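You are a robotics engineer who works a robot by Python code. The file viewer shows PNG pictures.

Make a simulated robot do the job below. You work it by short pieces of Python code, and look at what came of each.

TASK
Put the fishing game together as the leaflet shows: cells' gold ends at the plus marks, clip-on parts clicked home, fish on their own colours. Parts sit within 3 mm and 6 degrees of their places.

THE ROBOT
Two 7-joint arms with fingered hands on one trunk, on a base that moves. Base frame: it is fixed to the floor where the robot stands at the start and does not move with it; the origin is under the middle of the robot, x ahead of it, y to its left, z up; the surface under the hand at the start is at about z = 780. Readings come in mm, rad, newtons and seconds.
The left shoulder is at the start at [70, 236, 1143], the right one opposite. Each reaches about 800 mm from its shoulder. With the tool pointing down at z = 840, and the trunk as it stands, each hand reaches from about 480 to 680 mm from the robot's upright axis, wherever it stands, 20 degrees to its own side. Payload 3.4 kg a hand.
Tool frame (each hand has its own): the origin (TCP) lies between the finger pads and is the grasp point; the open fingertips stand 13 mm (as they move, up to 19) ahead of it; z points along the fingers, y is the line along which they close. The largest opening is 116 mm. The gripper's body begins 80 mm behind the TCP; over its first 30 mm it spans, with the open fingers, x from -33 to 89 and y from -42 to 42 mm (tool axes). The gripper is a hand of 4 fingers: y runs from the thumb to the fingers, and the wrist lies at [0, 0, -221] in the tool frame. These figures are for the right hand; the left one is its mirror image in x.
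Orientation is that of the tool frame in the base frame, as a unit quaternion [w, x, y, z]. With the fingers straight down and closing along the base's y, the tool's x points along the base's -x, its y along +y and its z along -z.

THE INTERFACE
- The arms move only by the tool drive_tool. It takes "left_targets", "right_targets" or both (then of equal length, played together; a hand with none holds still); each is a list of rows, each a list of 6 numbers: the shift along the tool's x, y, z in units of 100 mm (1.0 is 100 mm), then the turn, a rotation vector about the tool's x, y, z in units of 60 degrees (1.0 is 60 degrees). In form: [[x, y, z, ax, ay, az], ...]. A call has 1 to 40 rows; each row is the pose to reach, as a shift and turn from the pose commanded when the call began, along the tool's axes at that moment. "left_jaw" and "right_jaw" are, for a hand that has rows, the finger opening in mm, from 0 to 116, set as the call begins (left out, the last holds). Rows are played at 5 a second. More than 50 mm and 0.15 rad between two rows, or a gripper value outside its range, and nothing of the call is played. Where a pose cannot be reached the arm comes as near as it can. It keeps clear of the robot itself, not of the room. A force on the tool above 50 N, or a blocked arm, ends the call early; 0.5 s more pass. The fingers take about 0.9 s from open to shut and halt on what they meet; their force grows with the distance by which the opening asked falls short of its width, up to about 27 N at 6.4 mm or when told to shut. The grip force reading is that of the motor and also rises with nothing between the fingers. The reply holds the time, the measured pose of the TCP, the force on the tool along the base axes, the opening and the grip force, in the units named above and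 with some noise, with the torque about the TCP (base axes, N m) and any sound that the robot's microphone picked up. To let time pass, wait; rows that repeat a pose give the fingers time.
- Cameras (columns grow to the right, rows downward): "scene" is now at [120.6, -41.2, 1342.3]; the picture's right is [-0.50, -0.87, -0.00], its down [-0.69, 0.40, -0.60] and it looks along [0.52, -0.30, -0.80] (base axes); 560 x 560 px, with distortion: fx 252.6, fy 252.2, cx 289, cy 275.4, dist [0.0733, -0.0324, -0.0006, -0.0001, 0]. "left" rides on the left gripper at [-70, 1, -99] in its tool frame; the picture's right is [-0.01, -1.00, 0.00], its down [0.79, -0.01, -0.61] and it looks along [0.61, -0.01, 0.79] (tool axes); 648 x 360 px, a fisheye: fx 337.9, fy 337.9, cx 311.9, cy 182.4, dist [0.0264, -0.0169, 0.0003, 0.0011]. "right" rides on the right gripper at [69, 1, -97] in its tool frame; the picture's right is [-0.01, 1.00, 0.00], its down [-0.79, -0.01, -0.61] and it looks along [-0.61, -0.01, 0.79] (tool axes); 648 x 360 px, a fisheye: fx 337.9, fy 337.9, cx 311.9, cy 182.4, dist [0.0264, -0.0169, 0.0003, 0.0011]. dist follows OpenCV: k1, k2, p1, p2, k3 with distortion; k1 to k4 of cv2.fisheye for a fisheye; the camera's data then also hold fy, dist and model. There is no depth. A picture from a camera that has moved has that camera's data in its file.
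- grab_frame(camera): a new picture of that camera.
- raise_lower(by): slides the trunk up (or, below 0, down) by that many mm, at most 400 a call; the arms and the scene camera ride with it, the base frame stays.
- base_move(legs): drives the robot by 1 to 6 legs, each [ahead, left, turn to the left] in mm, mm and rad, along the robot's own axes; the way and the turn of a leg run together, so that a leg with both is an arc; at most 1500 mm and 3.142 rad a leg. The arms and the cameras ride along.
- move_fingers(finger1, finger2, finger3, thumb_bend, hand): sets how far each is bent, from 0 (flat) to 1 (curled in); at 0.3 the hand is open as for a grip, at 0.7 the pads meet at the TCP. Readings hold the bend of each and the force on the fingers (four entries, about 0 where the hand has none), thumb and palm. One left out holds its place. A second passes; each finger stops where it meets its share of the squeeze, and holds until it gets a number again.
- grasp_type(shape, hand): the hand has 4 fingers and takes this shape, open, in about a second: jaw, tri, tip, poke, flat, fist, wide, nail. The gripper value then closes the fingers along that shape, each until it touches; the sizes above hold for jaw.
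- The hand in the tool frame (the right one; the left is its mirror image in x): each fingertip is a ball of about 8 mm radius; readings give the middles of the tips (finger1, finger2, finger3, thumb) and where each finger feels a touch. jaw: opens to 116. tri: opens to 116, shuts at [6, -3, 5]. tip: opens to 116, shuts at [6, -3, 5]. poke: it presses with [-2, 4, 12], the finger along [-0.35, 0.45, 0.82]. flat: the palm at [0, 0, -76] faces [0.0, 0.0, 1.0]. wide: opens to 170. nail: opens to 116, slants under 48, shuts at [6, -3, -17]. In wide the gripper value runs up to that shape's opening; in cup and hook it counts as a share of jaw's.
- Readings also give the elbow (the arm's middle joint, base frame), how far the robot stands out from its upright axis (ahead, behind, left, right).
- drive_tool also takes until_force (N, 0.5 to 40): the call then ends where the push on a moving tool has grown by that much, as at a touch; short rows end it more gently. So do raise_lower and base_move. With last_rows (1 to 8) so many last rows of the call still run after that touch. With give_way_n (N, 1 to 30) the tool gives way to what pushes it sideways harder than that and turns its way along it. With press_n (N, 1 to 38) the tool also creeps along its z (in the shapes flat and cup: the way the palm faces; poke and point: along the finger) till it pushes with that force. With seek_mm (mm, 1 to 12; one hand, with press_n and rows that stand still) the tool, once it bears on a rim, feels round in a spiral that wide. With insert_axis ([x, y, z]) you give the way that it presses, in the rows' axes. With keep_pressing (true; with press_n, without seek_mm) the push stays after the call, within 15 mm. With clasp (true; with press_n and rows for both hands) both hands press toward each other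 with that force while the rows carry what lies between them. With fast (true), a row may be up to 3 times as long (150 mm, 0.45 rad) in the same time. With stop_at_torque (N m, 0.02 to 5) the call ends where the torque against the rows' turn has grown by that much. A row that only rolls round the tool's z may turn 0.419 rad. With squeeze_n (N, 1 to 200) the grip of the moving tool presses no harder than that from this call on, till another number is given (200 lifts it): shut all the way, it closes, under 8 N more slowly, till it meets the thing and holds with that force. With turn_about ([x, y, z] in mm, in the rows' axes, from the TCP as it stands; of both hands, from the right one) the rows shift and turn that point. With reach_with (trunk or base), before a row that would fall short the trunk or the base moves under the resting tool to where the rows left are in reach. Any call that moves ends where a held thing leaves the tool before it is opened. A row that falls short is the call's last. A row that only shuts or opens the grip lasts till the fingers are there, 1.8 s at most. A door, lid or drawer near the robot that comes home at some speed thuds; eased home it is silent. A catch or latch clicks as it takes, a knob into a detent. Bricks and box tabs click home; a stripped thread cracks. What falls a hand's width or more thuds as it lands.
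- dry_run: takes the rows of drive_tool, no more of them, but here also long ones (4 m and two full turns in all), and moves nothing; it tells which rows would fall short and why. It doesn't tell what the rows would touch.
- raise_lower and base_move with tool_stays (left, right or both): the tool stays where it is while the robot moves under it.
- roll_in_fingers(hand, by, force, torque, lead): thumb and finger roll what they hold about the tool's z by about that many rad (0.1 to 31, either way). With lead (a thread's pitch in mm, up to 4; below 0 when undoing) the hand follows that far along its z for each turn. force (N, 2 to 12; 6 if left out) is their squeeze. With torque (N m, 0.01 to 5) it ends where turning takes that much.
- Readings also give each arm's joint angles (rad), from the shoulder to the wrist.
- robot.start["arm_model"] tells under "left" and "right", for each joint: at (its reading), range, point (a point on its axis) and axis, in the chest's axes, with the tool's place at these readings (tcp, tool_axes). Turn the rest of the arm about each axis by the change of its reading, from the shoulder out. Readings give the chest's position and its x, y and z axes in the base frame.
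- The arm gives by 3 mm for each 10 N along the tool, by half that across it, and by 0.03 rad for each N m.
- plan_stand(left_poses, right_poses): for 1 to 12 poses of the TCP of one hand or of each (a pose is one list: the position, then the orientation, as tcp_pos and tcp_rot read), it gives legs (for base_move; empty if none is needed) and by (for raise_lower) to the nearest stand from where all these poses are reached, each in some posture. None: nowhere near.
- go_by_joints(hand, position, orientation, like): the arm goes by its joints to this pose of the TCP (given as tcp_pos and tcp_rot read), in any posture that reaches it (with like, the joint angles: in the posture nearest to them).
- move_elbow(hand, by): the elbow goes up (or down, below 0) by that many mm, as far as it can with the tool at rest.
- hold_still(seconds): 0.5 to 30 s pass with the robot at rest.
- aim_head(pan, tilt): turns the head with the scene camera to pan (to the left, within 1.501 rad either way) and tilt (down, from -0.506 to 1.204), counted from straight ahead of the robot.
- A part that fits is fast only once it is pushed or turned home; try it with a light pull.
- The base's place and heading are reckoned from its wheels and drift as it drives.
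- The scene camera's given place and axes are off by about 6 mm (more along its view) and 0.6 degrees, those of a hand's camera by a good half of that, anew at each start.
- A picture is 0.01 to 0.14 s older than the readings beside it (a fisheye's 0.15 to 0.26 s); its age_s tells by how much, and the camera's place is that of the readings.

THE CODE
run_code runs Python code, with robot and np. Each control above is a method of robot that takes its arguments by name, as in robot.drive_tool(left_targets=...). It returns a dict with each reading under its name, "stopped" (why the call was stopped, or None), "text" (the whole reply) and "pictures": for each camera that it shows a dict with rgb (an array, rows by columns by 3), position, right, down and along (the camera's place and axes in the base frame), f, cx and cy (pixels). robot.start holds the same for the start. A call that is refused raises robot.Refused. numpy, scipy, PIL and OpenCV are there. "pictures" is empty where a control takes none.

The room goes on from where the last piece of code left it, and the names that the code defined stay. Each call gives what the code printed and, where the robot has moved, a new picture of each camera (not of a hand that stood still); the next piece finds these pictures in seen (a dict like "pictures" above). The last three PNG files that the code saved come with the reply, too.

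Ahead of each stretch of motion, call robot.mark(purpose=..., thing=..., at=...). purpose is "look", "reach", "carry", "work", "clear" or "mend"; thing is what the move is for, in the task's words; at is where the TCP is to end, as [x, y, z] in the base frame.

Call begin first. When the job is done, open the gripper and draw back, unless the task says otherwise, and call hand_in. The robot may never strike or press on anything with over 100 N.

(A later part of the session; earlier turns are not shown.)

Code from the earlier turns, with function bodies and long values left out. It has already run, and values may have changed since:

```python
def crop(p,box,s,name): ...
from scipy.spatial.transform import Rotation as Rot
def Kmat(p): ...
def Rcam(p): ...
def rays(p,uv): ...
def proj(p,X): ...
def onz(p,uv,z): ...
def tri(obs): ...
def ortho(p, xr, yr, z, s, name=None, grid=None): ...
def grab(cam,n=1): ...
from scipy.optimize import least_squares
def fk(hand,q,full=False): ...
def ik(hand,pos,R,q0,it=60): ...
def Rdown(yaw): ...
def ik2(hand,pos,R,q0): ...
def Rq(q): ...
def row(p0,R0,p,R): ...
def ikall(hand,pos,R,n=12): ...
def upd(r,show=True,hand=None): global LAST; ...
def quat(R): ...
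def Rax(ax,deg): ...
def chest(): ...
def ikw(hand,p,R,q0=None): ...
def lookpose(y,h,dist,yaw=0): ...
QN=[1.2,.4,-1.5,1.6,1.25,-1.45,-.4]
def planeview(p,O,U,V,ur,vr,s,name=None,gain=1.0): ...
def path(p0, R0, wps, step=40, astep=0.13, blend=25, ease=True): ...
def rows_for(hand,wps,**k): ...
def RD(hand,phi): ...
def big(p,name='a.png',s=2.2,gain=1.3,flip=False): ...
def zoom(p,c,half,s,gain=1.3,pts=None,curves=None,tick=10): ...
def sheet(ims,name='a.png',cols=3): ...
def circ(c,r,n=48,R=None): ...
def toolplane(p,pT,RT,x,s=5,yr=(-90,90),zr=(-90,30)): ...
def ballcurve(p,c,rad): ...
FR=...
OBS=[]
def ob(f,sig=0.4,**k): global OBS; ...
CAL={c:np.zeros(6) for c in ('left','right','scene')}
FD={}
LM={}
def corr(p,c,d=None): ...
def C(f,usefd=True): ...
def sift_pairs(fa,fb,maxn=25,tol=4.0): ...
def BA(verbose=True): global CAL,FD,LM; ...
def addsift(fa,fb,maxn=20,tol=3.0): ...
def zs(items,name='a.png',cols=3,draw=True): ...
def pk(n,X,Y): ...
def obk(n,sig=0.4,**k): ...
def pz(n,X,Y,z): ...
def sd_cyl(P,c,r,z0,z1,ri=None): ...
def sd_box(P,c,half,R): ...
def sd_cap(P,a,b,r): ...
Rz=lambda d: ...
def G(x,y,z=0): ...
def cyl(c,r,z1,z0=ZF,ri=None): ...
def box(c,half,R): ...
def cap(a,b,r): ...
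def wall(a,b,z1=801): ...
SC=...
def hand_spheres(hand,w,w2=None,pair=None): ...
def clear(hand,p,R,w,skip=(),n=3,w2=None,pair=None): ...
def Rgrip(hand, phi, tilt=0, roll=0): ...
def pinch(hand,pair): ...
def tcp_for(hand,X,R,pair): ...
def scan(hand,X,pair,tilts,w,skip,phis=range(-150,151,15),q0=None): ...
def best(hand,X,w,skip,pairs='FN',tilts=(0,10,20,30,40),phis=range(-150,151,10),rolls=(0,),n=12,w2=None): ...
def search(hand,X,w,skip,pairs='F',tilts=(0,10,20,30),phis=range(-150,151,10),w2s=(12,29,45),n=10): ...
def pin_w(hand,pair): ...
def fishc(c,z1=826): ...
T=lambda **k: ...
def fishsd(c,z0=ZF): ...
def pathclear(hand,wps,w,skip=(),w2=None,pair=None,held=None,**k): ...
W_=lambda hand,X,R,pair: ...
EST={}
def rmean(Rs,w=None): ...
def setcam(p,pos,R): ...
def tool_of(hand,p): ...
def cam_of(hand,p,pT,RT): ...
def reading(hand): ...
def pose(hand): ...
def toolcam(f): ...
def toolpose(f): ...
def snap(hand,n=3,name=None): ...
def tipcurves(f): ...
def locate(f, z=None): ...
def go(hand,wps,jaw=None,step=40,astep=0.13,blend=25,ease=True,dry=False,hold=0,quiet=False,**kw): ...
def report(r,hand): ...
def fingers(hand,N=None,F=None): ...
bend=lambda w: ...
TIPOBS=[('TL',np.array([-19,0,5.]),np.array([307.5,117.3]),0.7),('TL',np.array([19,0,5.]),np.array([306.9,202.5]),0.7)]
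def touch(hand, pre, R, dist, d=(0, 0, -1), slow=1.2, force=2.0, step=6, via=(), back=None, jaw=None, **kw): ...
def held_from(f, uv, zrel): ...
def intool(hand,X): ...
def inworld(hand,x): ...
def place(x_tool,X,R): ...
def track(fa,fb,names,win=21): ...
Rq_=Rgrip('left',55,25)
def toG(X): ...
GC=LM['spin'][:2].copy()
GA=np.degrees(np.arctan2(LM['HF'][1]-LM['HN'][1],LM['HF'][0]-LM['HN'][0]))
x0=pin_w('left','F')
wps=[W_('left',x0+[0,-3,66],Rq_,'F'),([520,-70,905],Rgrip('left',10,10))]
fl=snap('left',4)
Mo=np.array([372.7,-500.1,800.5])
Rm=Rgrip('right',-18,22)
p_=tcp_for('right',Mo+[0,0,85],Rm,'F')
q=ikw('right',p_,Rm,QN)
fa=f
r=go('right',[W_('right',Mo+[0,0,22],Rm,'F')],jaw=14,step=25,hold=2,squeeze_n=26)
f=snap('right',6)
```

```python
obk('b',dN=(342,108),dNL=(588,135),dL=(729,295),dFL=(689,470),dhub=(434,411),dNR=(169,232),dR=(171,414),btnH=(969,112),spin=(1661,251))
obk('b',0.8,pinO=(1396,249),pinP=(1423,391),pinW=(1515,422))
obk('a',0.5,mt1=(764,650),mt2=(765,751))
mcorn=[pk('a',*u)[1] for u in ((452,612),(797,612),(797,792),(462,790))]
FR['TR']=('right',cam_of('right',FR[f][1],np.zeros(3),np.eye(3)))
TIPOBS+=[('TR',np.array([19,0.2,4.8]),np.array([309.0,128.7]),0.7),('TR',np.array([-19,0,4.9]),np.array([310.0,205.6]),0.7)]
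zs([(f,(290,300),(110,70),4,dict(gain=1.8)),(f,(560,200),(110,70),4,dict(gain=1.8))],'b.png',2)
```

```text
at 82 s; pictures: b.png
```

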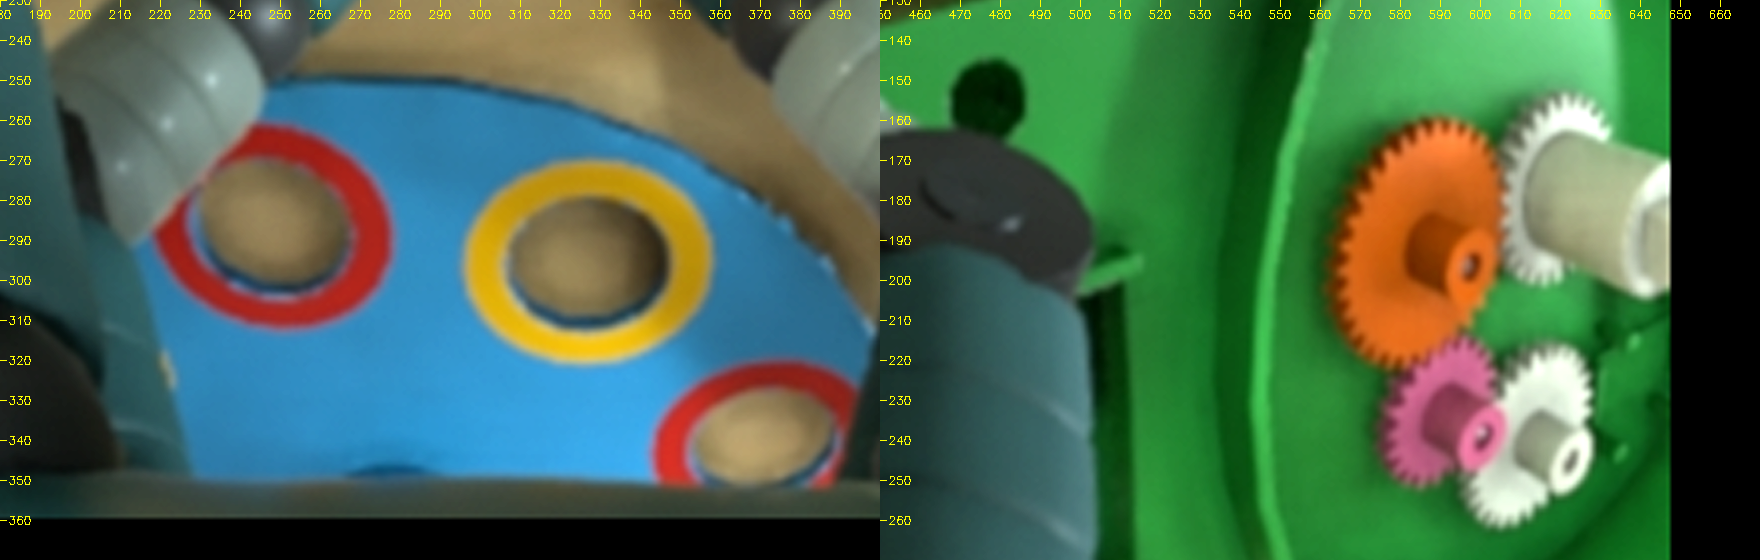

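```python
obk('b',dN=(271,226),dNL=(588,263),dL=(763,441),btnH=(988,100)); obk('b',0.9,pinO=(1470,265),pinP=(1483,433),pinW=(1571,461)); obk('b',0.7,cNR=(1635,342),cFR=(1620,453))
def prior_fix():
    import inspect
BA()
EST['right']=toolpose(f); print(pin_w('right','F'))
Mc=onz(C(f),mcorn,800.5); print(Mc,Mc.mean(0),np.linalg.norm(Mc[0]-Mc[1]),np.degrees(np.arctan2(*(Mc[0]-Mc[1])[[1,0]])))
```

```text
cost 85.6 n 664
left [ 1.84 -0.69  2.95] [0.14 0.11 0.16]
right [  0.87  -2.16 -10.6 ] [-0.07 -0.1  -0.03]
scene [ 8.92 -3.32 -7.03] [ 0.15 -0.04  0.34]
L1 24 rms 0.35 worst pinO 0.98 [-0.39 -0.19  0.17] [-0.04  0.17 -0.07]
L2 32 rms 0.25 worst pinW 0.70 [ 0.46 -0.6  -0.12] [-0.04 -0.1  -0.01]
L3 25 rms 0.17 worst _L2L312 0.50 [-0.17  0.34 -0.05] [ 0.06  0.03 -0.01]
LA 20 rms 0.25 worst _LALB26 0.53 [ 0.37 -0.1   0.26] [ 0.03 -0.1  -0.08]
LB2 20 rms 0.25 worst _LALB217 0.50 [-0.37  0.1  -0.26] [0.01 0.1  0.02]
R1 12 rms 0.39 worst pinP 1.08 [-0.07 -0.09  0.24] [ 0.1  -0.01 -0.04]
S1 19 rms 0.23 worst pinP 0.50 [-0.   -0.12  0.03] [-0.02  0.   -0.02]
S3 1 rms 0.08 worst hubW2 0.08 [0.01 0.05 0.02] [ 0.03 -0.01  0.01]
l1 1 rms 0.05 worst hubW2 0.05 [-0.14 -0.02  0.02] [-0.    0.02 -0.02]
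l14 4 rms 0.47 worst pinW 0.57 [-0.86  0.8   0.09] [0.07 0.11 0.04]
l15 11 rms 0.52 worst pinW 0.85 [ 0.47 -0.56  0.12] [-0.05 -0.14  0.19]
l16 3 rms 0.80 worst pinW 1.22 [ 0.11 -0.26 -0.48] [ 0.05 -0.03  0.07]
l17 10 rms 0.40 worst padBF 0.69 [-0.14  0.09 -0.  ] [-0.08  0.11  0.1 ]
l2 1 rms 0.04 worst hubW2 0.04 [ 0.13 -0.03 -0.05] [-0.   -0.02  0.01]
l20 5 rms 0.46 worst cNR 0.65 [0.37 0.26 0.  ] [ 0.03 -0.04 -0.05]
l21 9 rms 0.44 worst fwN 0.84 [-0.32 -0.22  0.44] [-0.12  0.06  0.11]
l7 16 rms 0.39 worst btnH 0.76 [ 0.18  0.28 -0.31] [ 0.13 -0.04 -0.21]
l8 9 rms 0.36 worst fwN 0.75 [-0.15 -0.12  1.04] [ 0.07  0.   -0.02]
l9 6 rms 0.28 worst cNR 0.40 [ 0.51  0.06 -0.63] [-0.05 -0.03 -0.02]
r24 11 rms 0.30 worst pinW 0.83 [ 0.06  0.27 -0.15] [0.   0.02 0.07]
r25 11 rms 0.50 worst pinW 1.16 [-0.15  0.12 -0.2 ] [-0.05  0.03  0.01]
hubW [435.01 -29.89 801.37] 4
pinW [ 481.9  -301.31  805.23] 11
pinP [ 465.5  -326.65  805.36] 10
spin [ 434.19 -294.93  846.36] 12
HF [ 461.76 -198.9   813.24] 7
HN [ 413.96 -197.14  813.39] 5
hubP [ 368.4  -155.03  801.52] 3
eye [ 429.38 -133.41  818.02] 2
pinO [ 432.6  -331.27  805.73] 12
btnH [ 380.76 -414.52  806.42] 8
plusL [ 450.97 -408.09  800.85] 4
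plusR [ 450.27 -426.26  800.89] 4
dhub [ 483.13 -556.96  806.65] 5
dL [ 485.68 -495.15  790.27] 5
dNL [ 441.04 -511.13  790.44] 6
dN [ 420.96 -554.    790.33] 5
dNR [ 436.95 -598.66  790.5 ] 4
dR [ 479.94 -618.77  790.68] 4
dFR [ 523.99 -602.61  791.07] 2
hubO [ 574.42 -372.54  801.92] 3
cFR [ 494.67 -275.97  799.4 ] 4
cNR [ 470.61 -274.47  799.29] 9
cNL [ 471.36 -252.54  799.03] 5
cFL [ 495.33 -253.55  799.19] 5
hubW2 [434.6  -89.82 802.16] 3
beak [ 436.69 -139.39  814.14] 4
bwN [ 477.99 -248.83  799.88] 3
bwF [ 489.08 -249.68  800.82] 3
fwN [ 476.97 -278.15  793.31] 2
fwF [ 487.78 -279.28  794.54] 2
padBN [ 475.16 -253.56  799.52] 2
padBF [ 487.3  -254.12  799.62] 2
mt1 [ 372.76 -488.56  802.08] 5
mt2 [ 380.36 -490.88  802.49] 5
[ 373.98 -498.69  821.43]
[[ 363.36 -509.95  800.5 ]
 [ 371.51 -485.54  800.5 ]
 [ 385.08 -489.81  800.5 ]
 [ 376.84 -514.05  800.5 ]] [ 374.2  -499.84  800.5 ] 25.734827029061844 -108.47391243341015
at 82 s; pictures: none, as the robot has not moved
```

```python
Mo=np.array([373.4,-499.7,800.8])
r=touch('right',tcp_for('right',Mo+[0,0,11],Rm,'F'),Rm,6.4,slow=0.8,force=2.0,step=4,jaw=10.5)
print(r['right_fingertips'],pin_w('right','F'))
f=snap('right',4)
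zs([(f,(312,190),(80,60),8,dict(gain=1.8,curves=tipcurves(f)))],'a.png')
```

```text
t 85.0 right [ 357.5 -494.4  819.4] F [-0.4, 0.7, 1.9] w 10.8 gf 0.0 ff [0.0, 1.6, 0.4, 0.1, 0.1, 0.0]
  >> right_touch: [-, [-22.3, 12.8, 12.0], [-20.4, -11.6, 12.1], -]
  >> stopped in row 11 (right hand): the force on the tool changed by as much as was asked; the commanded pose now lies on the row's line, as far along as the tool got
  went 4.2 of 6.4 off line [-0.93  0.44  0.  ] stopped stopped in row 11 (right hand): the force on the tool changed by as much as was asked; the commanded pose now lies on the row's line, as far along as the tool got
[[19.1, 14.3, 5.4], [-18.9, 13.0, 5.2], [-19.0, -14.3, 5.3], [19.5, -14.2, 4.4]] [ 373.17 -499.61  807.66]
at 85 s; pictures: scene, right, a.png
```

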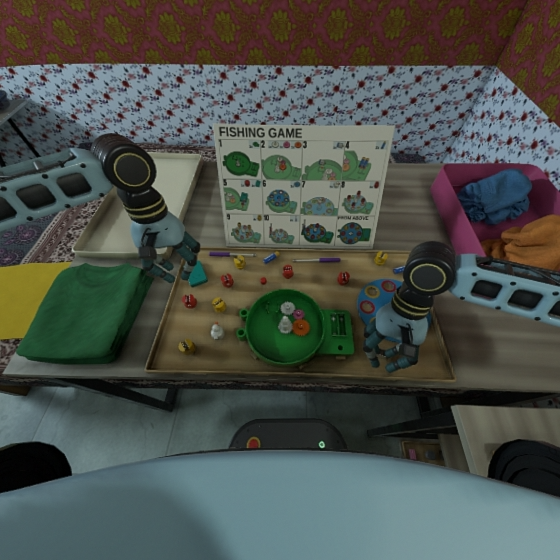

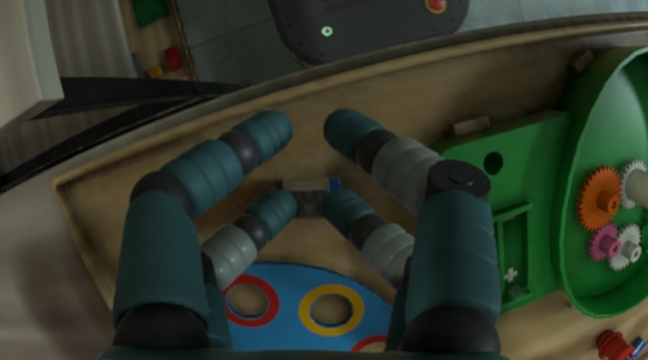

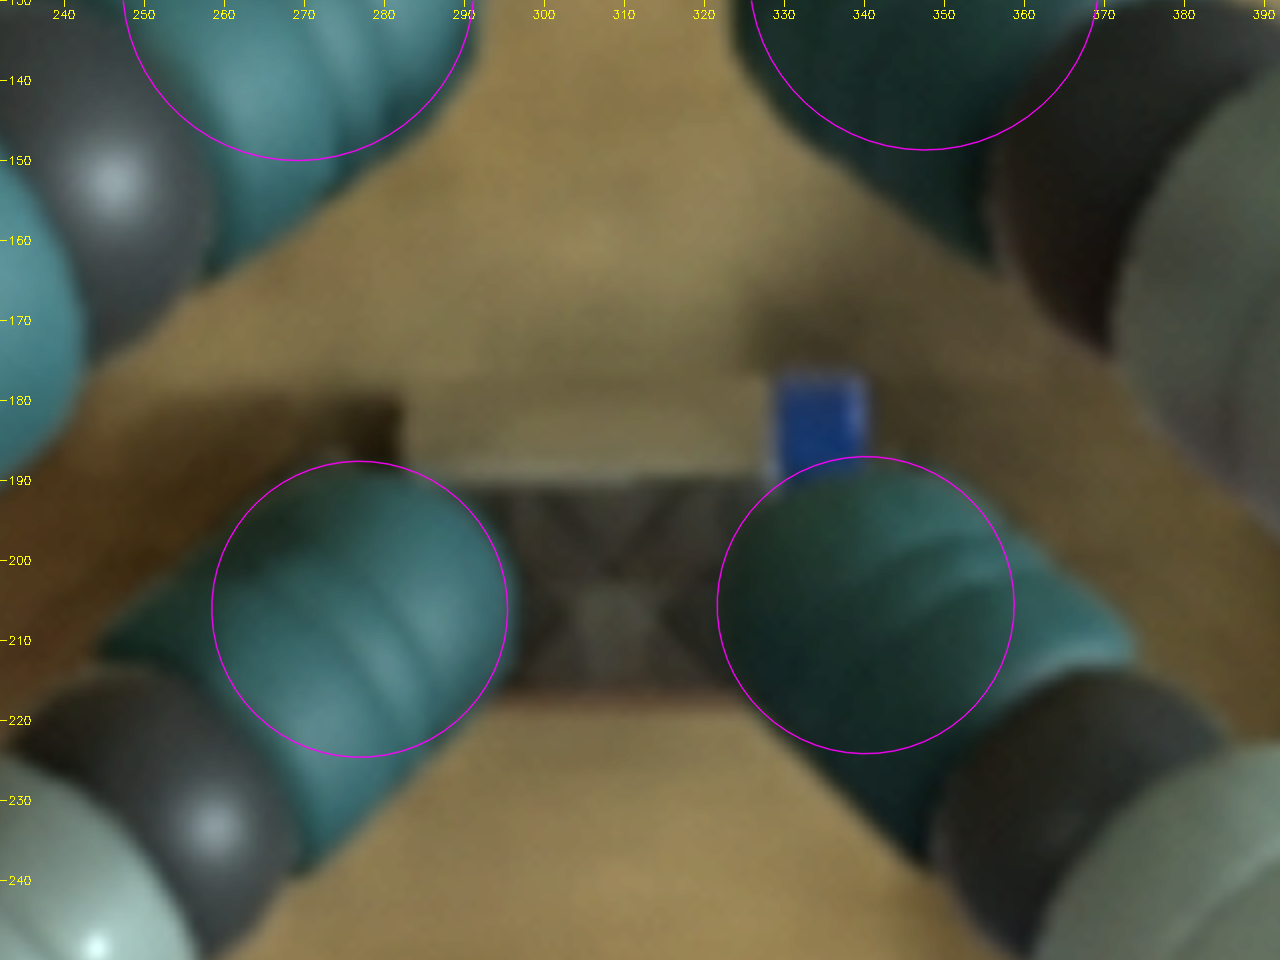

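```python
r=fingers('right',F=0.78)
x0=pin_w('right','F')
MC=G(47.5,32.6)
Rm2=Rgrip('right',GA,22)
robot.mark(purpose='carry',thing='motor',at=tcp_for('right',MC+[0,0,812],Rm2,'F').tolist())
f0=snap('right',4)
r=go('right',[W_('right',x0+[0,0,24],Rm,'F')],step=8)
f=snap('right',4)
zs([(f0,(312,200),(50,40),8,dict(gain=2.2)),(f,(312,200),(50,40),8,dict(gain=2.2))],'a.png')
```

```text
t 85.9 right [ 357.4 -494.6  819.5] F [0.2, -1.0, 2.8] w 11.7 gf 8.1 ff [0.0, 8.7, 8.1, 0.1, 0.1, 0.0]
  >> left_mean force: [-0.12, -0.16, 0.16]
  >> right_mean force: [-0.1, -0.42, 1.56]
  >> right_touch: [-, [-20.9, 14.4, 12.5], [-21.6, -11.2, 13.1], -]
  tips [[19.1, 14.3, 5.4], [-19.4, 14.3, 5.3], [-19.2, -11.2, 4.2], [19.5, -14.2, 4.4]] [0.66, 0.66, 0.68, 0.66]
t 87.4 right [ 359.8 -495.7  844. ] F [-0.7, -0.1, 0.6] w 11.8 gf 8.0 ff [0.1, 8.0, 7.3, 0.0, 0.0, 0.0]
  >> right_touch: [-, [-21.2, 15.2, 12.1], [-20.3, -10.5, 12.8], -]
  rows 5 err [ 2.36 -1.33  0.9 ] [-0.11 -0.04 -0.02] q [1.131, 1.171, -1.454, 2.241, 1.63, -1.525, -0.209]
at 87 s; pictures: scene, right, a.png
```

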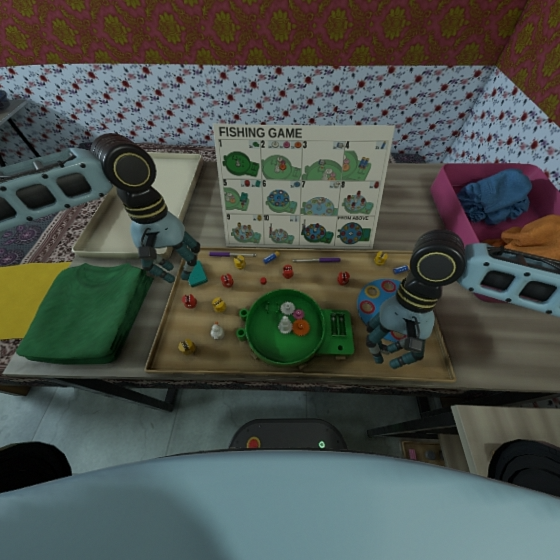

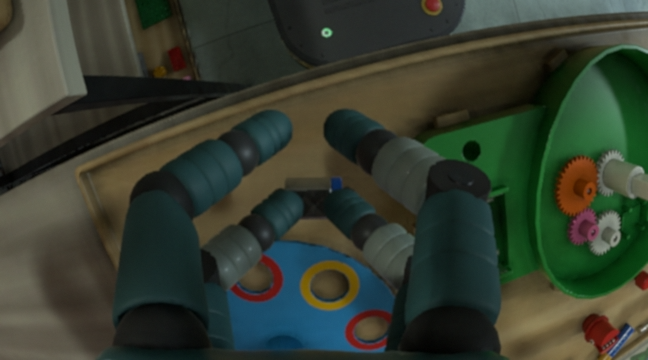

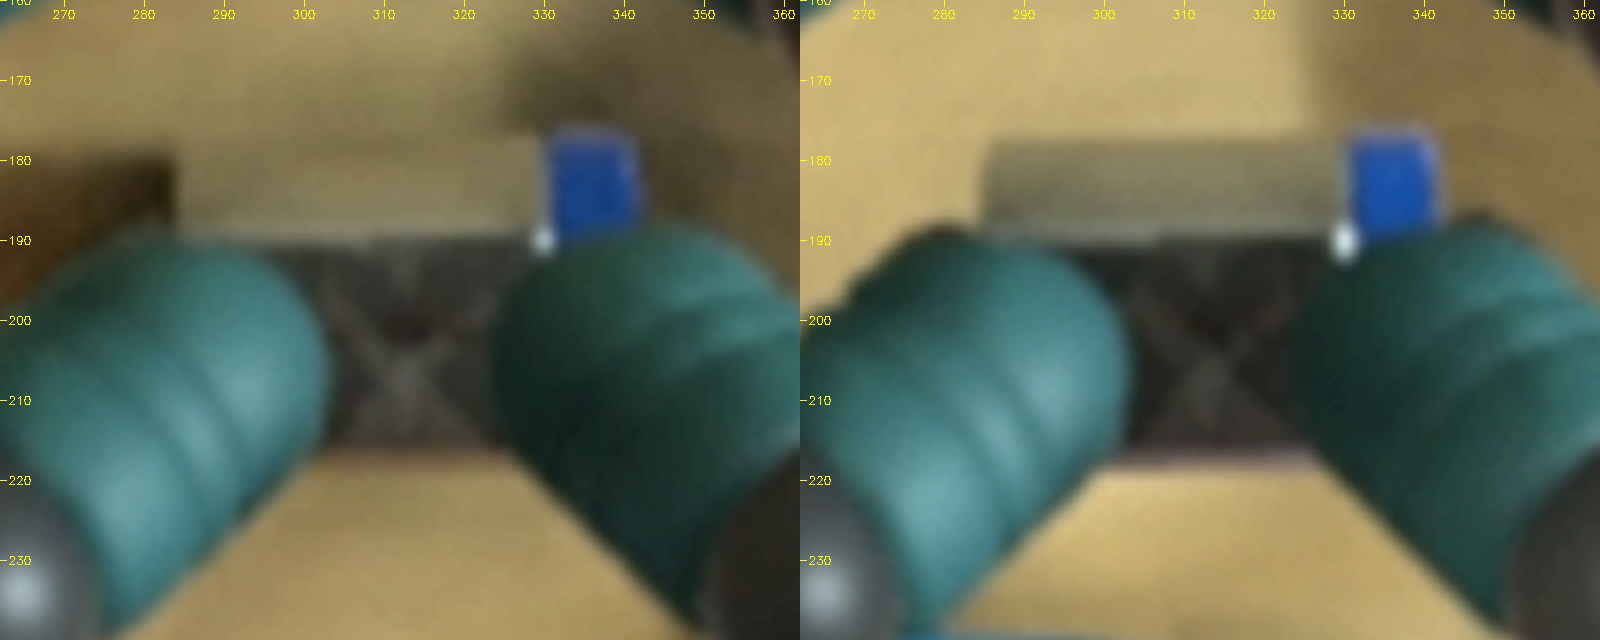

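```python
zt=pin_w('right','F')[2]-7.0
E=onz(C(f),[(284.7,190.4),(342,189.2),(284.7,216.2),(342,215.2)],zt); mot=E.mean(0); mot_t=intool('right',mot)
sil=onz(C(f),[(286,177.8),(341,176.5)],zt-5); hd=np.degrees(np.arctan2(*(sil[0]-sil[1])[[1,0]])); print(mot,mot_t,hd,np.linalg.norm(E[0]-E[1]),np.linalg.norm(E[0]-E[2]))
GC=LM['spin'][:2].copy(); GA=np.degrees(np.arctan2(LM['HF'][1]-LM['HN'][1],LM['HF'][0]-LM['HN'][0]))
posts=np.array([LM[k] for k in ('cFR','cNR','cNL','cFL')]); MC=posts.mean(0); MC[2]=0; print(MC,GA,toG(MC))
Rm2=Rz(-90+GA-hd)@pose('right')[1]
del SC['motor']
wps=[place(mot_t,[mot[0]+6,mot[1]+12,868],Rm),place(mot_t,MC+[3,-10,872],Rm2),place(mot_t,MC+[0,0,821],Rm2)]
H=(np.array([mot_t+Rm.T@np.array([0,y,-7.5]) for y in (-8,0,8)]),np.full(3,11.))
print(pathclear('right',wps,9,w2=11,pair='F',held=H,skip=('floor','cFR','cNR','cNL','cFL','cstop')))
print(clear('right',*place(mot_t,MC+[0,0,805],Rm2),9,('floor','pfloor'),5,11,-19))
```

```text
[ 374.46 -498.55  824.38] [-22.44   1.43  11.16] -107.09952414881242 25.564264504038274 12.349490345323721
[ 482.99 -264.13    0.  ] -2.105816478677764 [47.64 32.57  0.  ]
[(5.7, 'sp2', 'tipN', [466.0, -265.0, 840.0]), (6.3, 'sp3', 'tipN', [466.0, -265.0, 840.0]), (12.4, 'dW', 'held', [466.0, -265.0, 840.0]), (12.9, 'rim', 'held', [466.0, -265.0, 840.0])]
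[(1.8, 'sp2', 'midN'), (3.3, 'rim', 'midF'), (3.9, 'sp1', 'tipN'), (4.4, 'cstop', 'tipF'), (4.8, 'sp3', 'midN')]
at 87 s; pictures: none, as the robot has not moved
```

```python
print(clear('right',*place(mot_t,MC+[0,0,805],Rm2),9,('floor','pfloor'),5,0,-19))
r=fingers('right',N=0.695)
r=go('right',wps,step=35,dry=True,hold=2)
f=snap('right',5); print(f,inworld('right',mot_t))
L=[LM[k] for k in ('pinW','pinP','pinO','spin','HF','HN','btnH','cNR','cFL','cNL','cFR','bwN','bwF','plusL','plusR')]
zs([(f,(306,160),(130,90),5.5,dict(pts=L+[inworld('right',mot_t)],gain=2.0))])
zs([(f,LM[k],22,9,dict(pts=L,gain=1.8)) for k in ('pinP','pinW','pinO','spin','HF','HN','btnH','plusL')],'b.png',4)
```

```text
[(3.3, 'rim', 'midF'), (3.6, 'sp2', 'midN'), (4.4, 'cstop', 'tipF'), (6.0, 'sp3', 'midN'), (7.9, 'sp1', 'tipN')]
t 88.3 right [ 359.5 -495.8  844.2] F [-0.3, -0.1, -1.5] w 4.1 gf 7.8 ff [0.0, 7.9, 7.3, 0.1, 0.0, 0.1]
  >> left_mean force: [-0.28, -0.04, -0.22]
  >> right_mean force: [-0.01, 0.28, -0.42]
  >> right_touch: [-, [-20.9, 15.6, 13.2], [-21.8, -10.7, 13.1], -]
  tips [[19.2, 8.5, 4.8], [-19.4, 14.3, 5.3], [-19.2, -11.2, 4.2], [18.8, -9.8, 5.2]] [0.69, 0.66, 0.69, 0.69]
t 91.2 right [ 467.  -264.7  842.7] F [0.3, -0.1, -0.7] w 4.0 gf 7.2 ff [0.0, 7.3, 7.2, 0.1, 0.0, 0.0]
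  >> left_mean force: [-0.2, -0.38, -0.11]
  >> right_mean force: [0.41, 0.07, -0.59]
  >> right_touch: [-, [-21.5, 15.1, 14.5], [-20.6, -10.3, 12.9], -]
  rows 13 err [ 0.7  -0.    2.96] [ 0.1   0.08 -0.08] q [1.257, 0.141, -1.489, 1.342, 1.625, -1.656, -0.321]
r29 [ 483.77 -263.75  822.6 ]
at 91 s; pictures: scene, right, a.png, b.png
```

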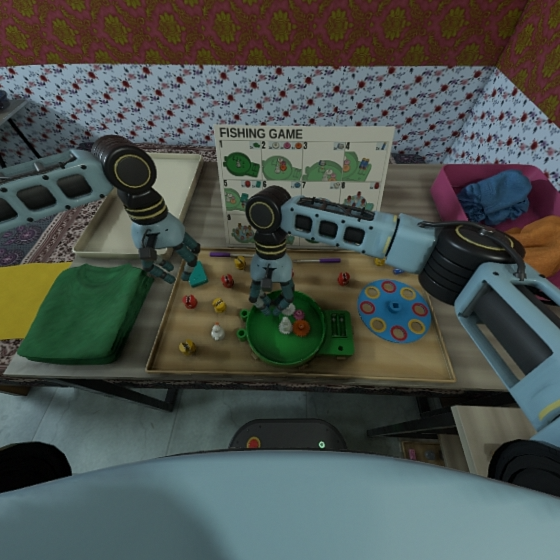

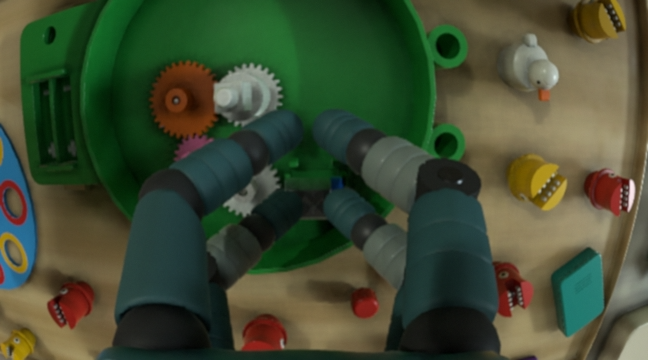

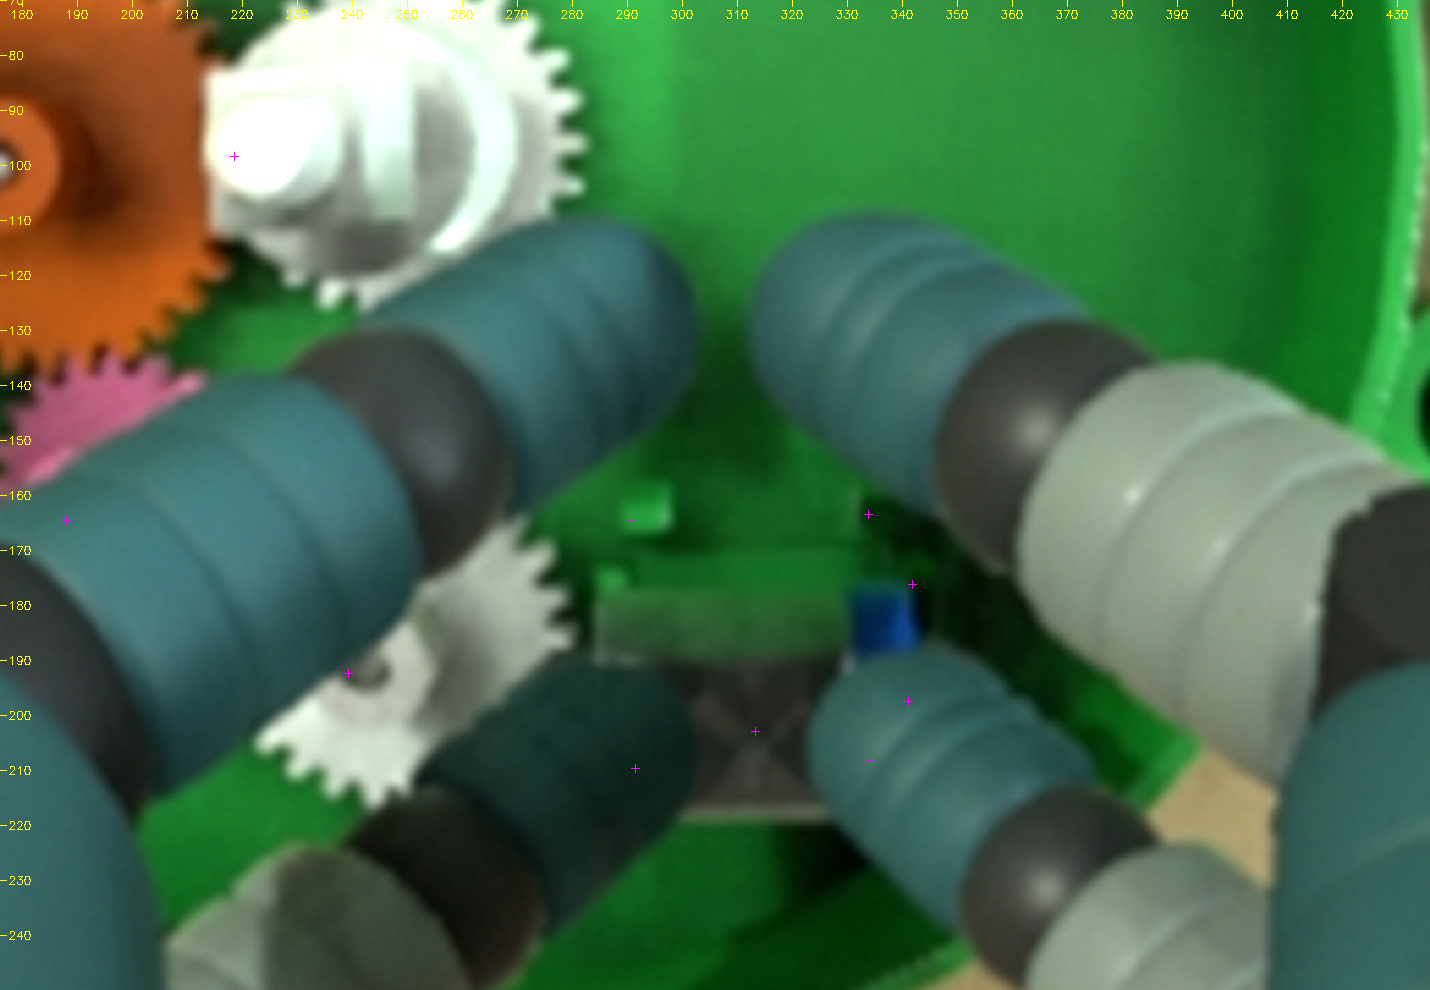

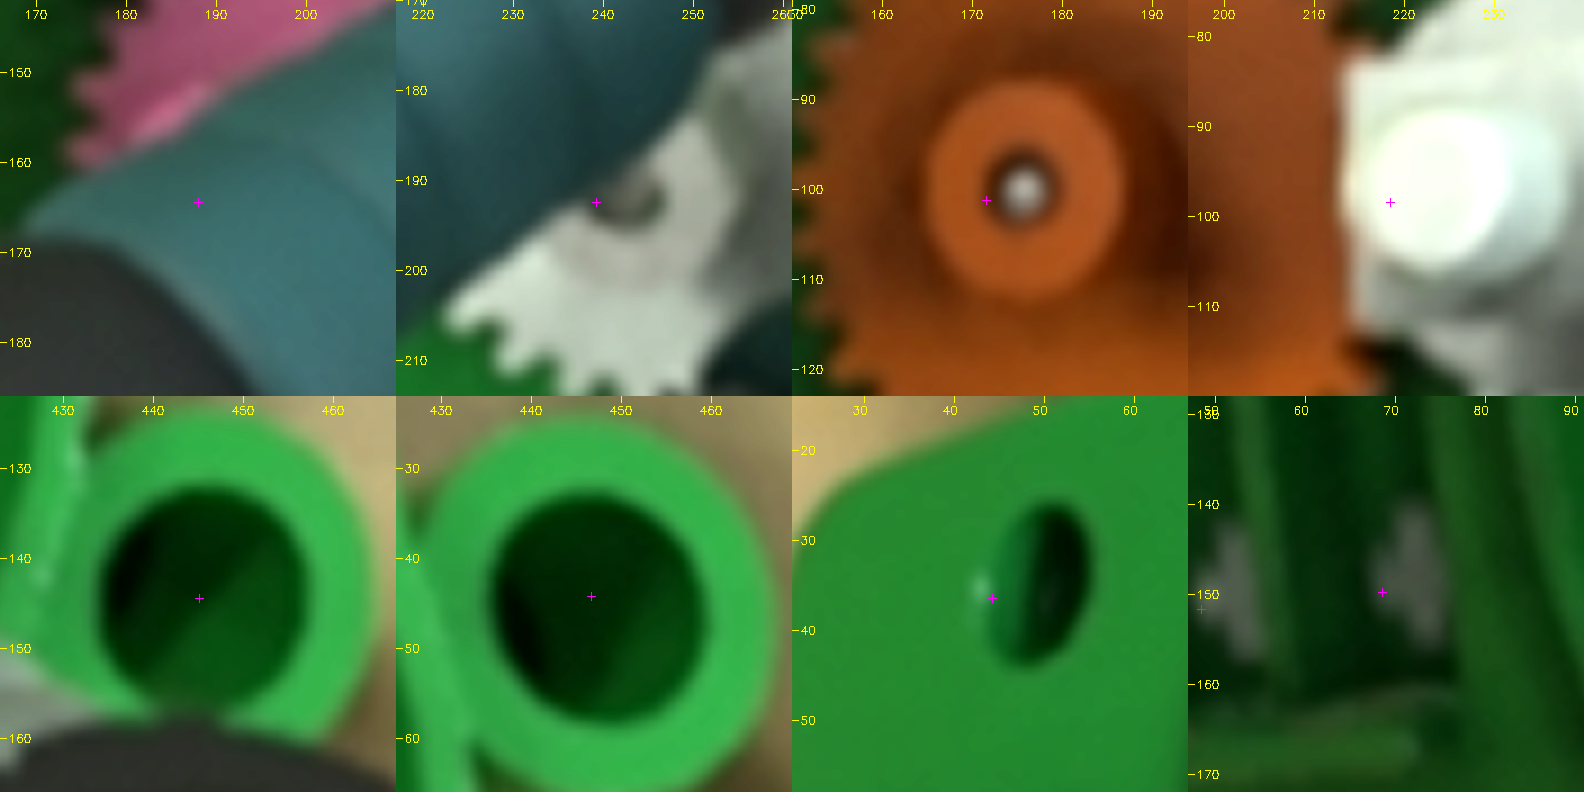

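```python
obk('b',pinO=(1022,189),spin=(1431,188),HF=(204,599),HN=(601,607),btnH=(1037,585)); obk('b',0.8,pinW=(624,192),plusL=(1419,578)); obk('a',0.6,cNR=(647,513))
BA(False); print(CAL['right'][:3],np.degrees(CAL['right'][3:]),FD[f][:3])
def locate(f,sp=0.8,sr=0.002):
    hand,p=FR[f]; O=[o for o in OBS if o[0]==f and o[1] in LM]
    X=np.array([LM[o[1]] for o in O]); uv=np.array([o[2] for o in O]); sg=np.array([o[3] for o in O])
    s=least_squares(lambda d:np.r_[((proj(corr(p,CAL[hand],d),X)-uv)/sg[:,None]).ravel(),d/np.array([sp]*3+[sr]*3)],np.zeros(6),x_scale=[1,1,1,.003,.003,.003],loss='soft_l1',f_scale=2)
    FD[f]=s.x; EST[hand]=toolpose(f); print('locate',f,s.x[:3],np.degrees(s.x[3:]),'res',dict(zip([o[1] for o in O],np.round(proj(C(f),X)-uv,1).tolist())))
locate(f)
posts=np.array([LM[k] for k in ('cFR','cNR','cNL','cFL')]); MC=posts.mean(0); MC[2]=0
zt=pin_w('right','F')[2]-7.0
E=onz(C(f),[(284.5,190.4),(342.3,189.4),(284.5,216.4),(342.3,215.6)],zt); mot=E.mean(0); mot_t=intool('right',mot); print(mot,mot_t,MC,np.degrees(Rot.from_matrix(pose('right')[1]@Rm2.T).as_rotvec()))
def rect(c,hx,hy,R): return np.array([np.array(c)+R@np.array([a*hx,b*hy,0]) for a,b in ((-1,-1),(1,-1),(1,1),(-1,1),(-1,-1))])
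def dens(P,n=8): return np.concatenate([np.linspace(a,b,n) for a,b in zip(P[:-1],P[1:])])
zs([(f,(312,190),(60,45),12,dict(gain=2.6,pts=list(posts),curves=[dens(rect(mot,6.6,12.5,Rz(GA))),dens(rect(mot-[0,0,7.5],10,12.5,Rz(GA))),dens(rect(MC+[0,0,799],10.5,13.2,Rz(GA)))]))])
```

```text
[  1.09  -1.59 -11.33] [ 0.13 -0.22 -0.1 ] [ 0.19 -0.68  0.79]
locate r29 [ 0.22 -0.79  0.86] [-0.09  0.02  0.15] res {'pinO': [0.1, 0.1], 'spin': [0.1, 0.2], 'HF': [0.2, -0.3], 'HN': [-0.0, -0.1], 'btnH': [-0.2, 0.1], 'pinW': [-0.2, -0.5], 'plusL': [-0.2, -0.3], 'cNR': [-0.4, 0.4]}
[ 484.15 -264.72  823.45] [-22.62   1.35  11.09] [ 482.93 -264.04    0.  ] [0.01 0.16 0.14]
at 91 s; pictures: a.png
```

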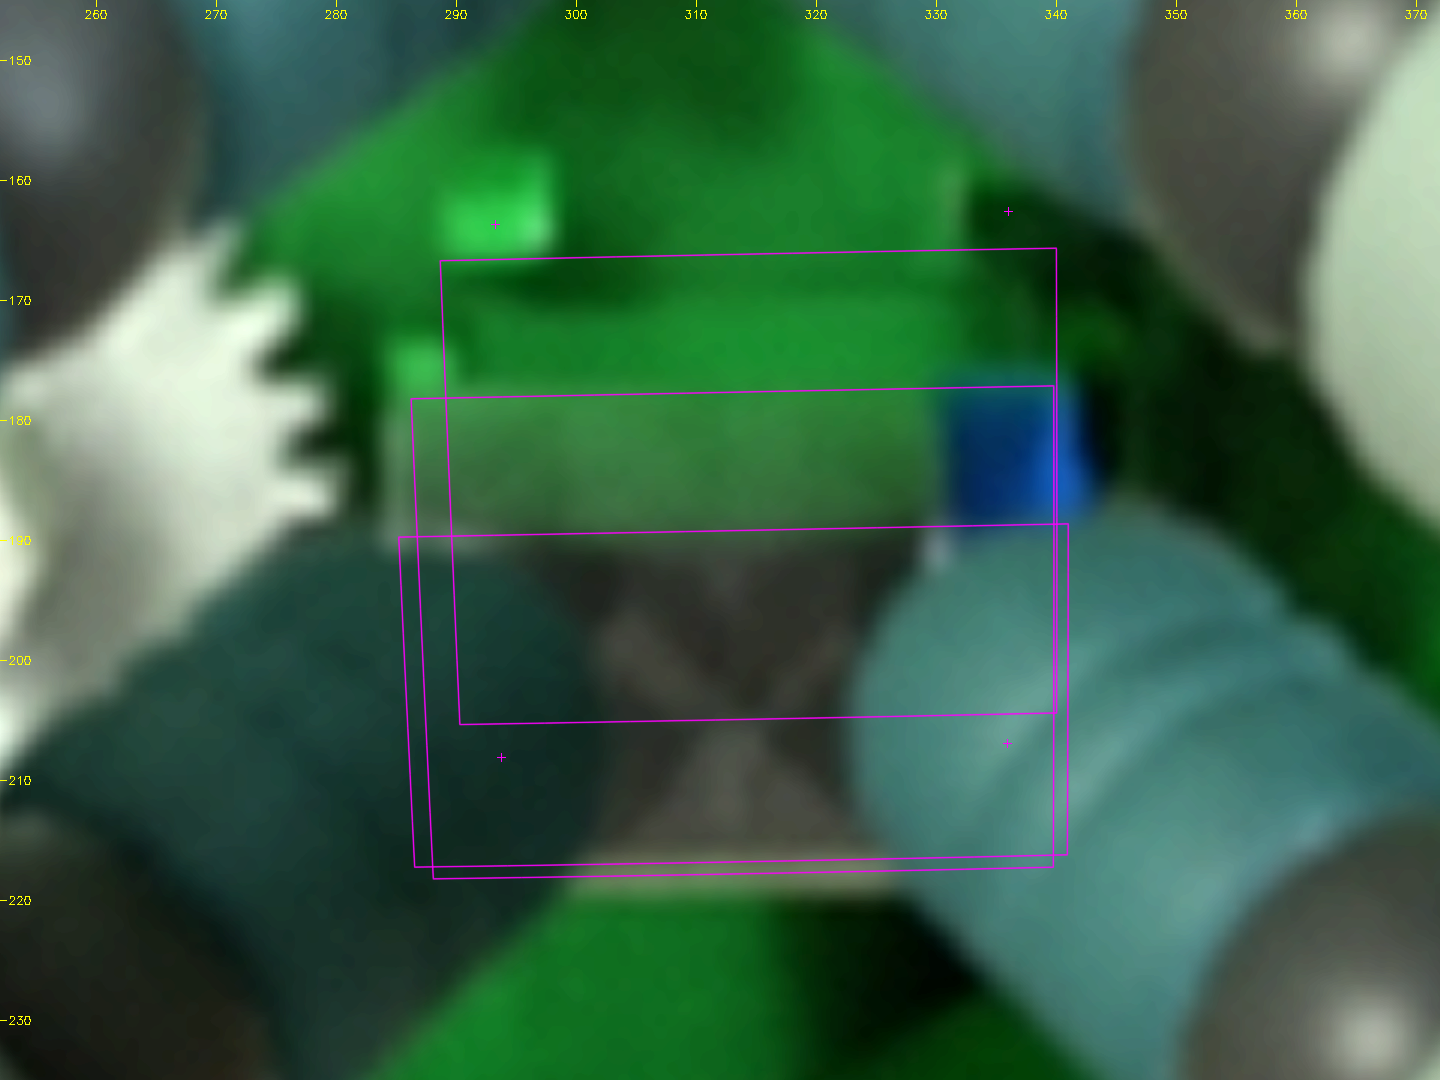

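```python
p_,R_=place(mot_t,MC+[0,0,818.5],Rm2)
r=touch('right',p_,Rm2,15,slow=1.2,force=3.0,step=2.5)
print(inworld('right',mot_t))
f=snap('right',4)
zs([(f,(306,160),(130,90),5.5,dict(pts=L+[inworld('right',mot_t)],gain=2.0))])
```

```text
t 94.8 right [ 465.4 -263.9  823.7] F [0.1, 0.1, -1.8] w 4.0 gf 7.5 ff [0.0, 8.2, 7.4, 0.0, 0.0, 0.0]
  >> right_touch: [-, [-20.8, 14.2, 13.8], [-20.9, -11.9, 12.9], -]
  >> heard: snap
  >> stopped in row 15 (right hand): the force on the tool changed by as much as was asked; the commanded pose now lies on the row's line, as far along as the tool got
  went 13.5 of 15.0 off line [-0.65  0.62  0.  ] stopped stopped in row 15 (right hand): the force on the tool changed by as much as was asked; the commanded pose now lies on the row's line, as far along as the tool got
[ 482.76 -263.87  804.96]
at 95 s; pictures: scene, right, a.png
```

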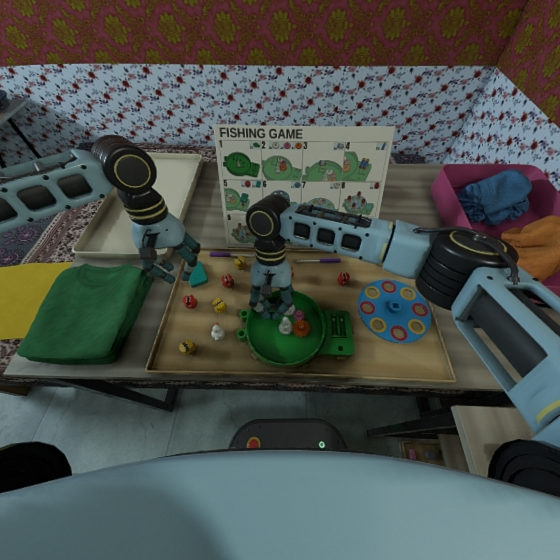

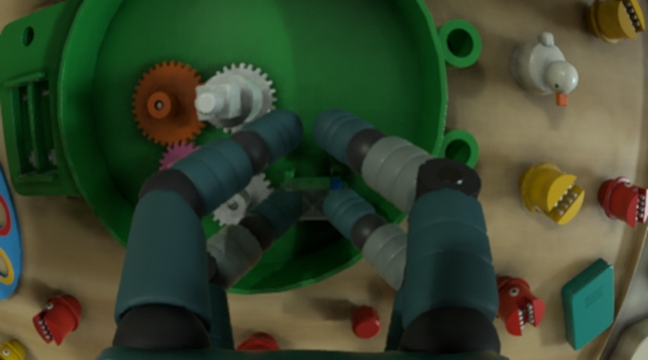

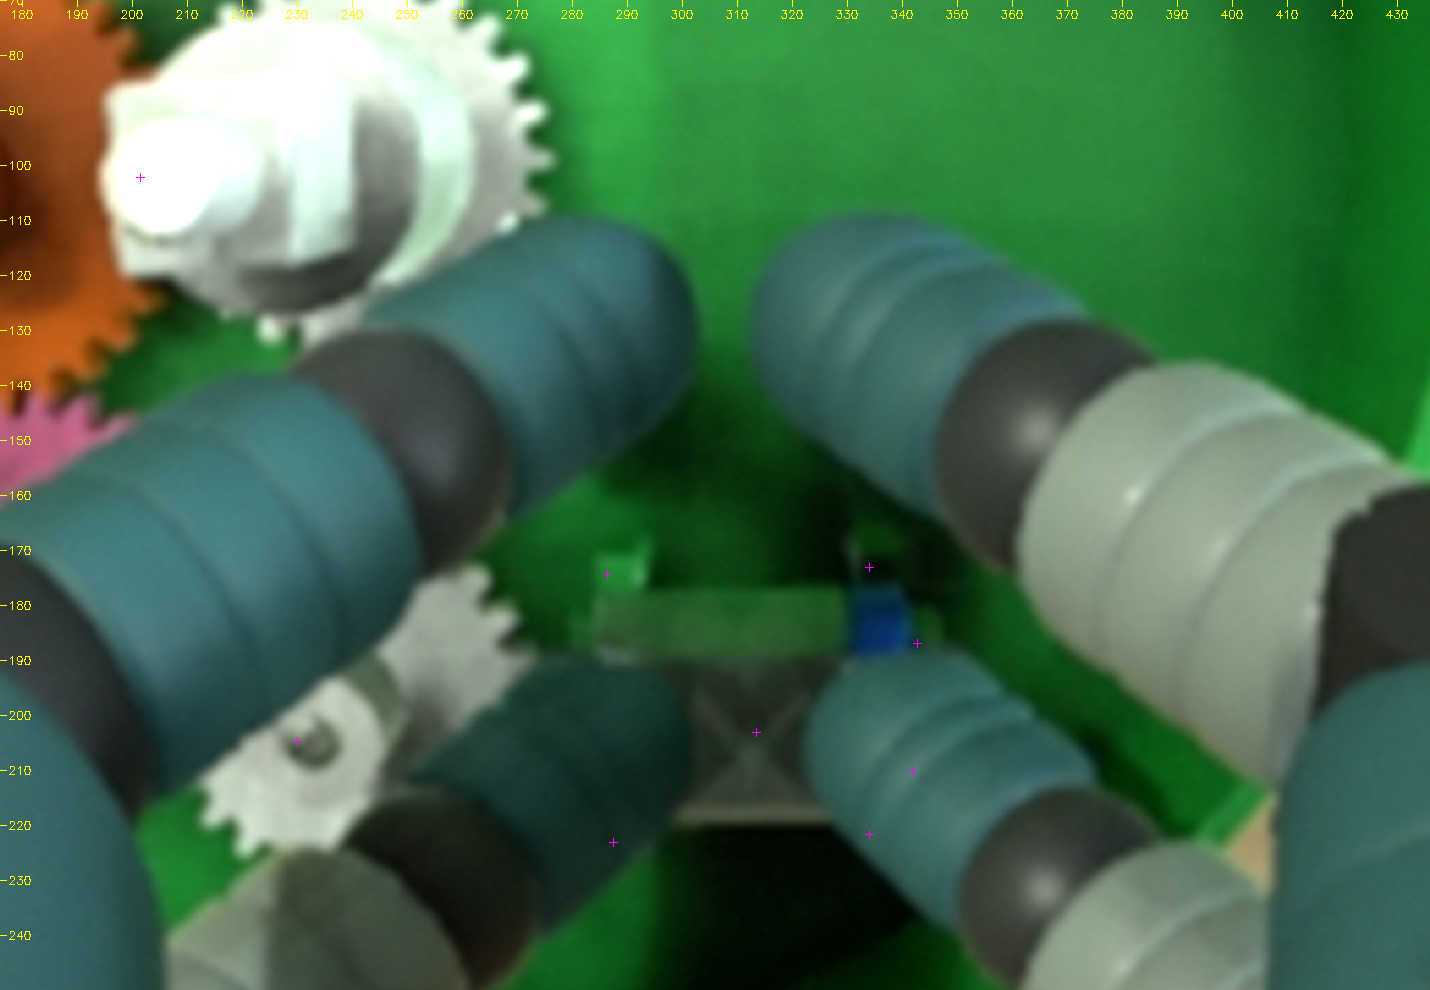

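```python
robot.mark(purpose='work',thing='motor',at=(pose('right')[0]+[0,0,1]).tolist())
p_,R_=pose('right')
r=go('right',[(p_+[0,0,1.0],R_)],hold=2)
f=snap('right',3)
zs([(f,(312,190),(60,45),8,dict(gain=2.6))])
```

```text
t 96.4 right [ 466.9 -264.1  827.3] F [-0.2, 0.1, -1.4] w 4.0 gf 8.1 ff [0.1, 8.1, 7.3, 0.0, 0.0, 0.0]
  >> left_mean force: [-0.14, 0.32, 0.14]
  >> right_mean force: [0.13, 0.11, -1.59]
  >> right_touch: [-, [-21.5, 14.2, 14.2], [-20.6, -12.4, 12.7], -]
  rows 3 err [ 0.44 -0.8   2.39] [ 0.08 -0.01 -0.13] q [1.23, 0.138, -1.501, 1.33, 1.6, -1.634, -0.332]
at 96 s; pictures: scene, a.png
```

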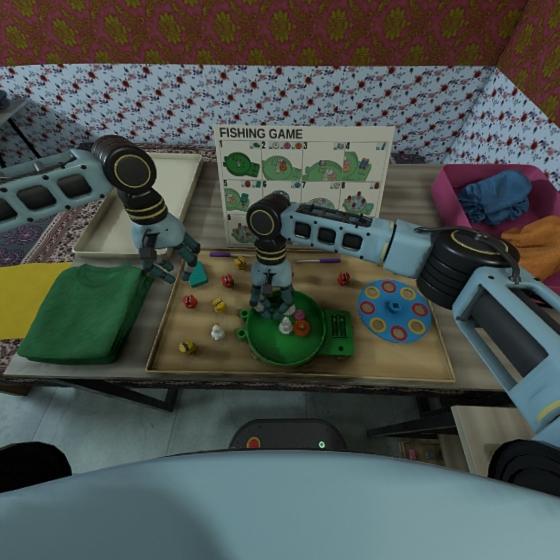

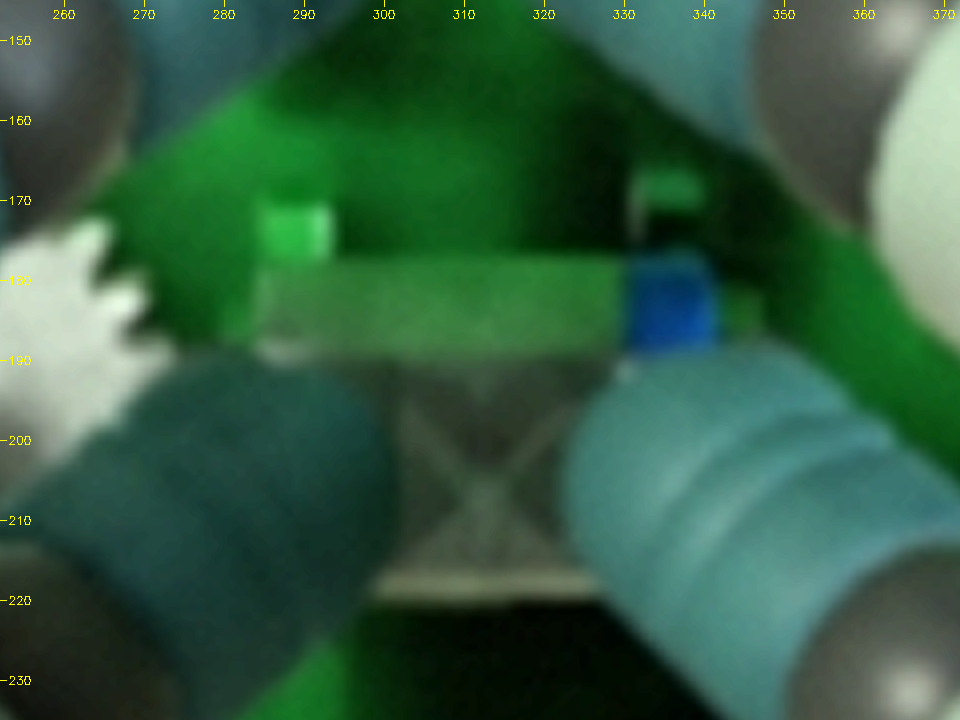

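```python
robot.mark(purpose='clear',thing='motor',at=(pose('right')[0]+[0,0,50]).tolist())
r=fingers('right',F=0.655)
SC['motor']=box(MC+[0,0,797.8],[10,12.5,7.5],Rz(GA))
BC=G(0,-121.4,806)
zs([('l21',(205,50),(85,60),4.5,dict(gain=2.0)),('l7',(105,105),(85,60),4.5,dict(gain=2.0)),('r29',(60,120),(85,60),4.5,dict(gain=2.0)),('L1',(346,62),(42.5,30),9,dict(gain=1.6))],'a.png',2)
```

```text
t 97.3 right [ 467.  -263.9  827.4] F [0.2, -0.3, 0.2] w 4.0 gf 0.1 ff [0.1, 0.0, 0.0, 0.0, 0.1, 0.1]
  >> left_mean force: [-0.14, 0.12, -0.25]
  >> right_mean force: [0.06, 0.06, -0.53]
  tips [[19.2, 8.5, 4.8], [-19.0, 15.9, 5.1], [-19.2, -16.3, 4.8], [18.8, -9.8, 5.2]] [0.69, 0.65, 0.64, 0.69]
at 97 s; pictures: scene, a.png
```

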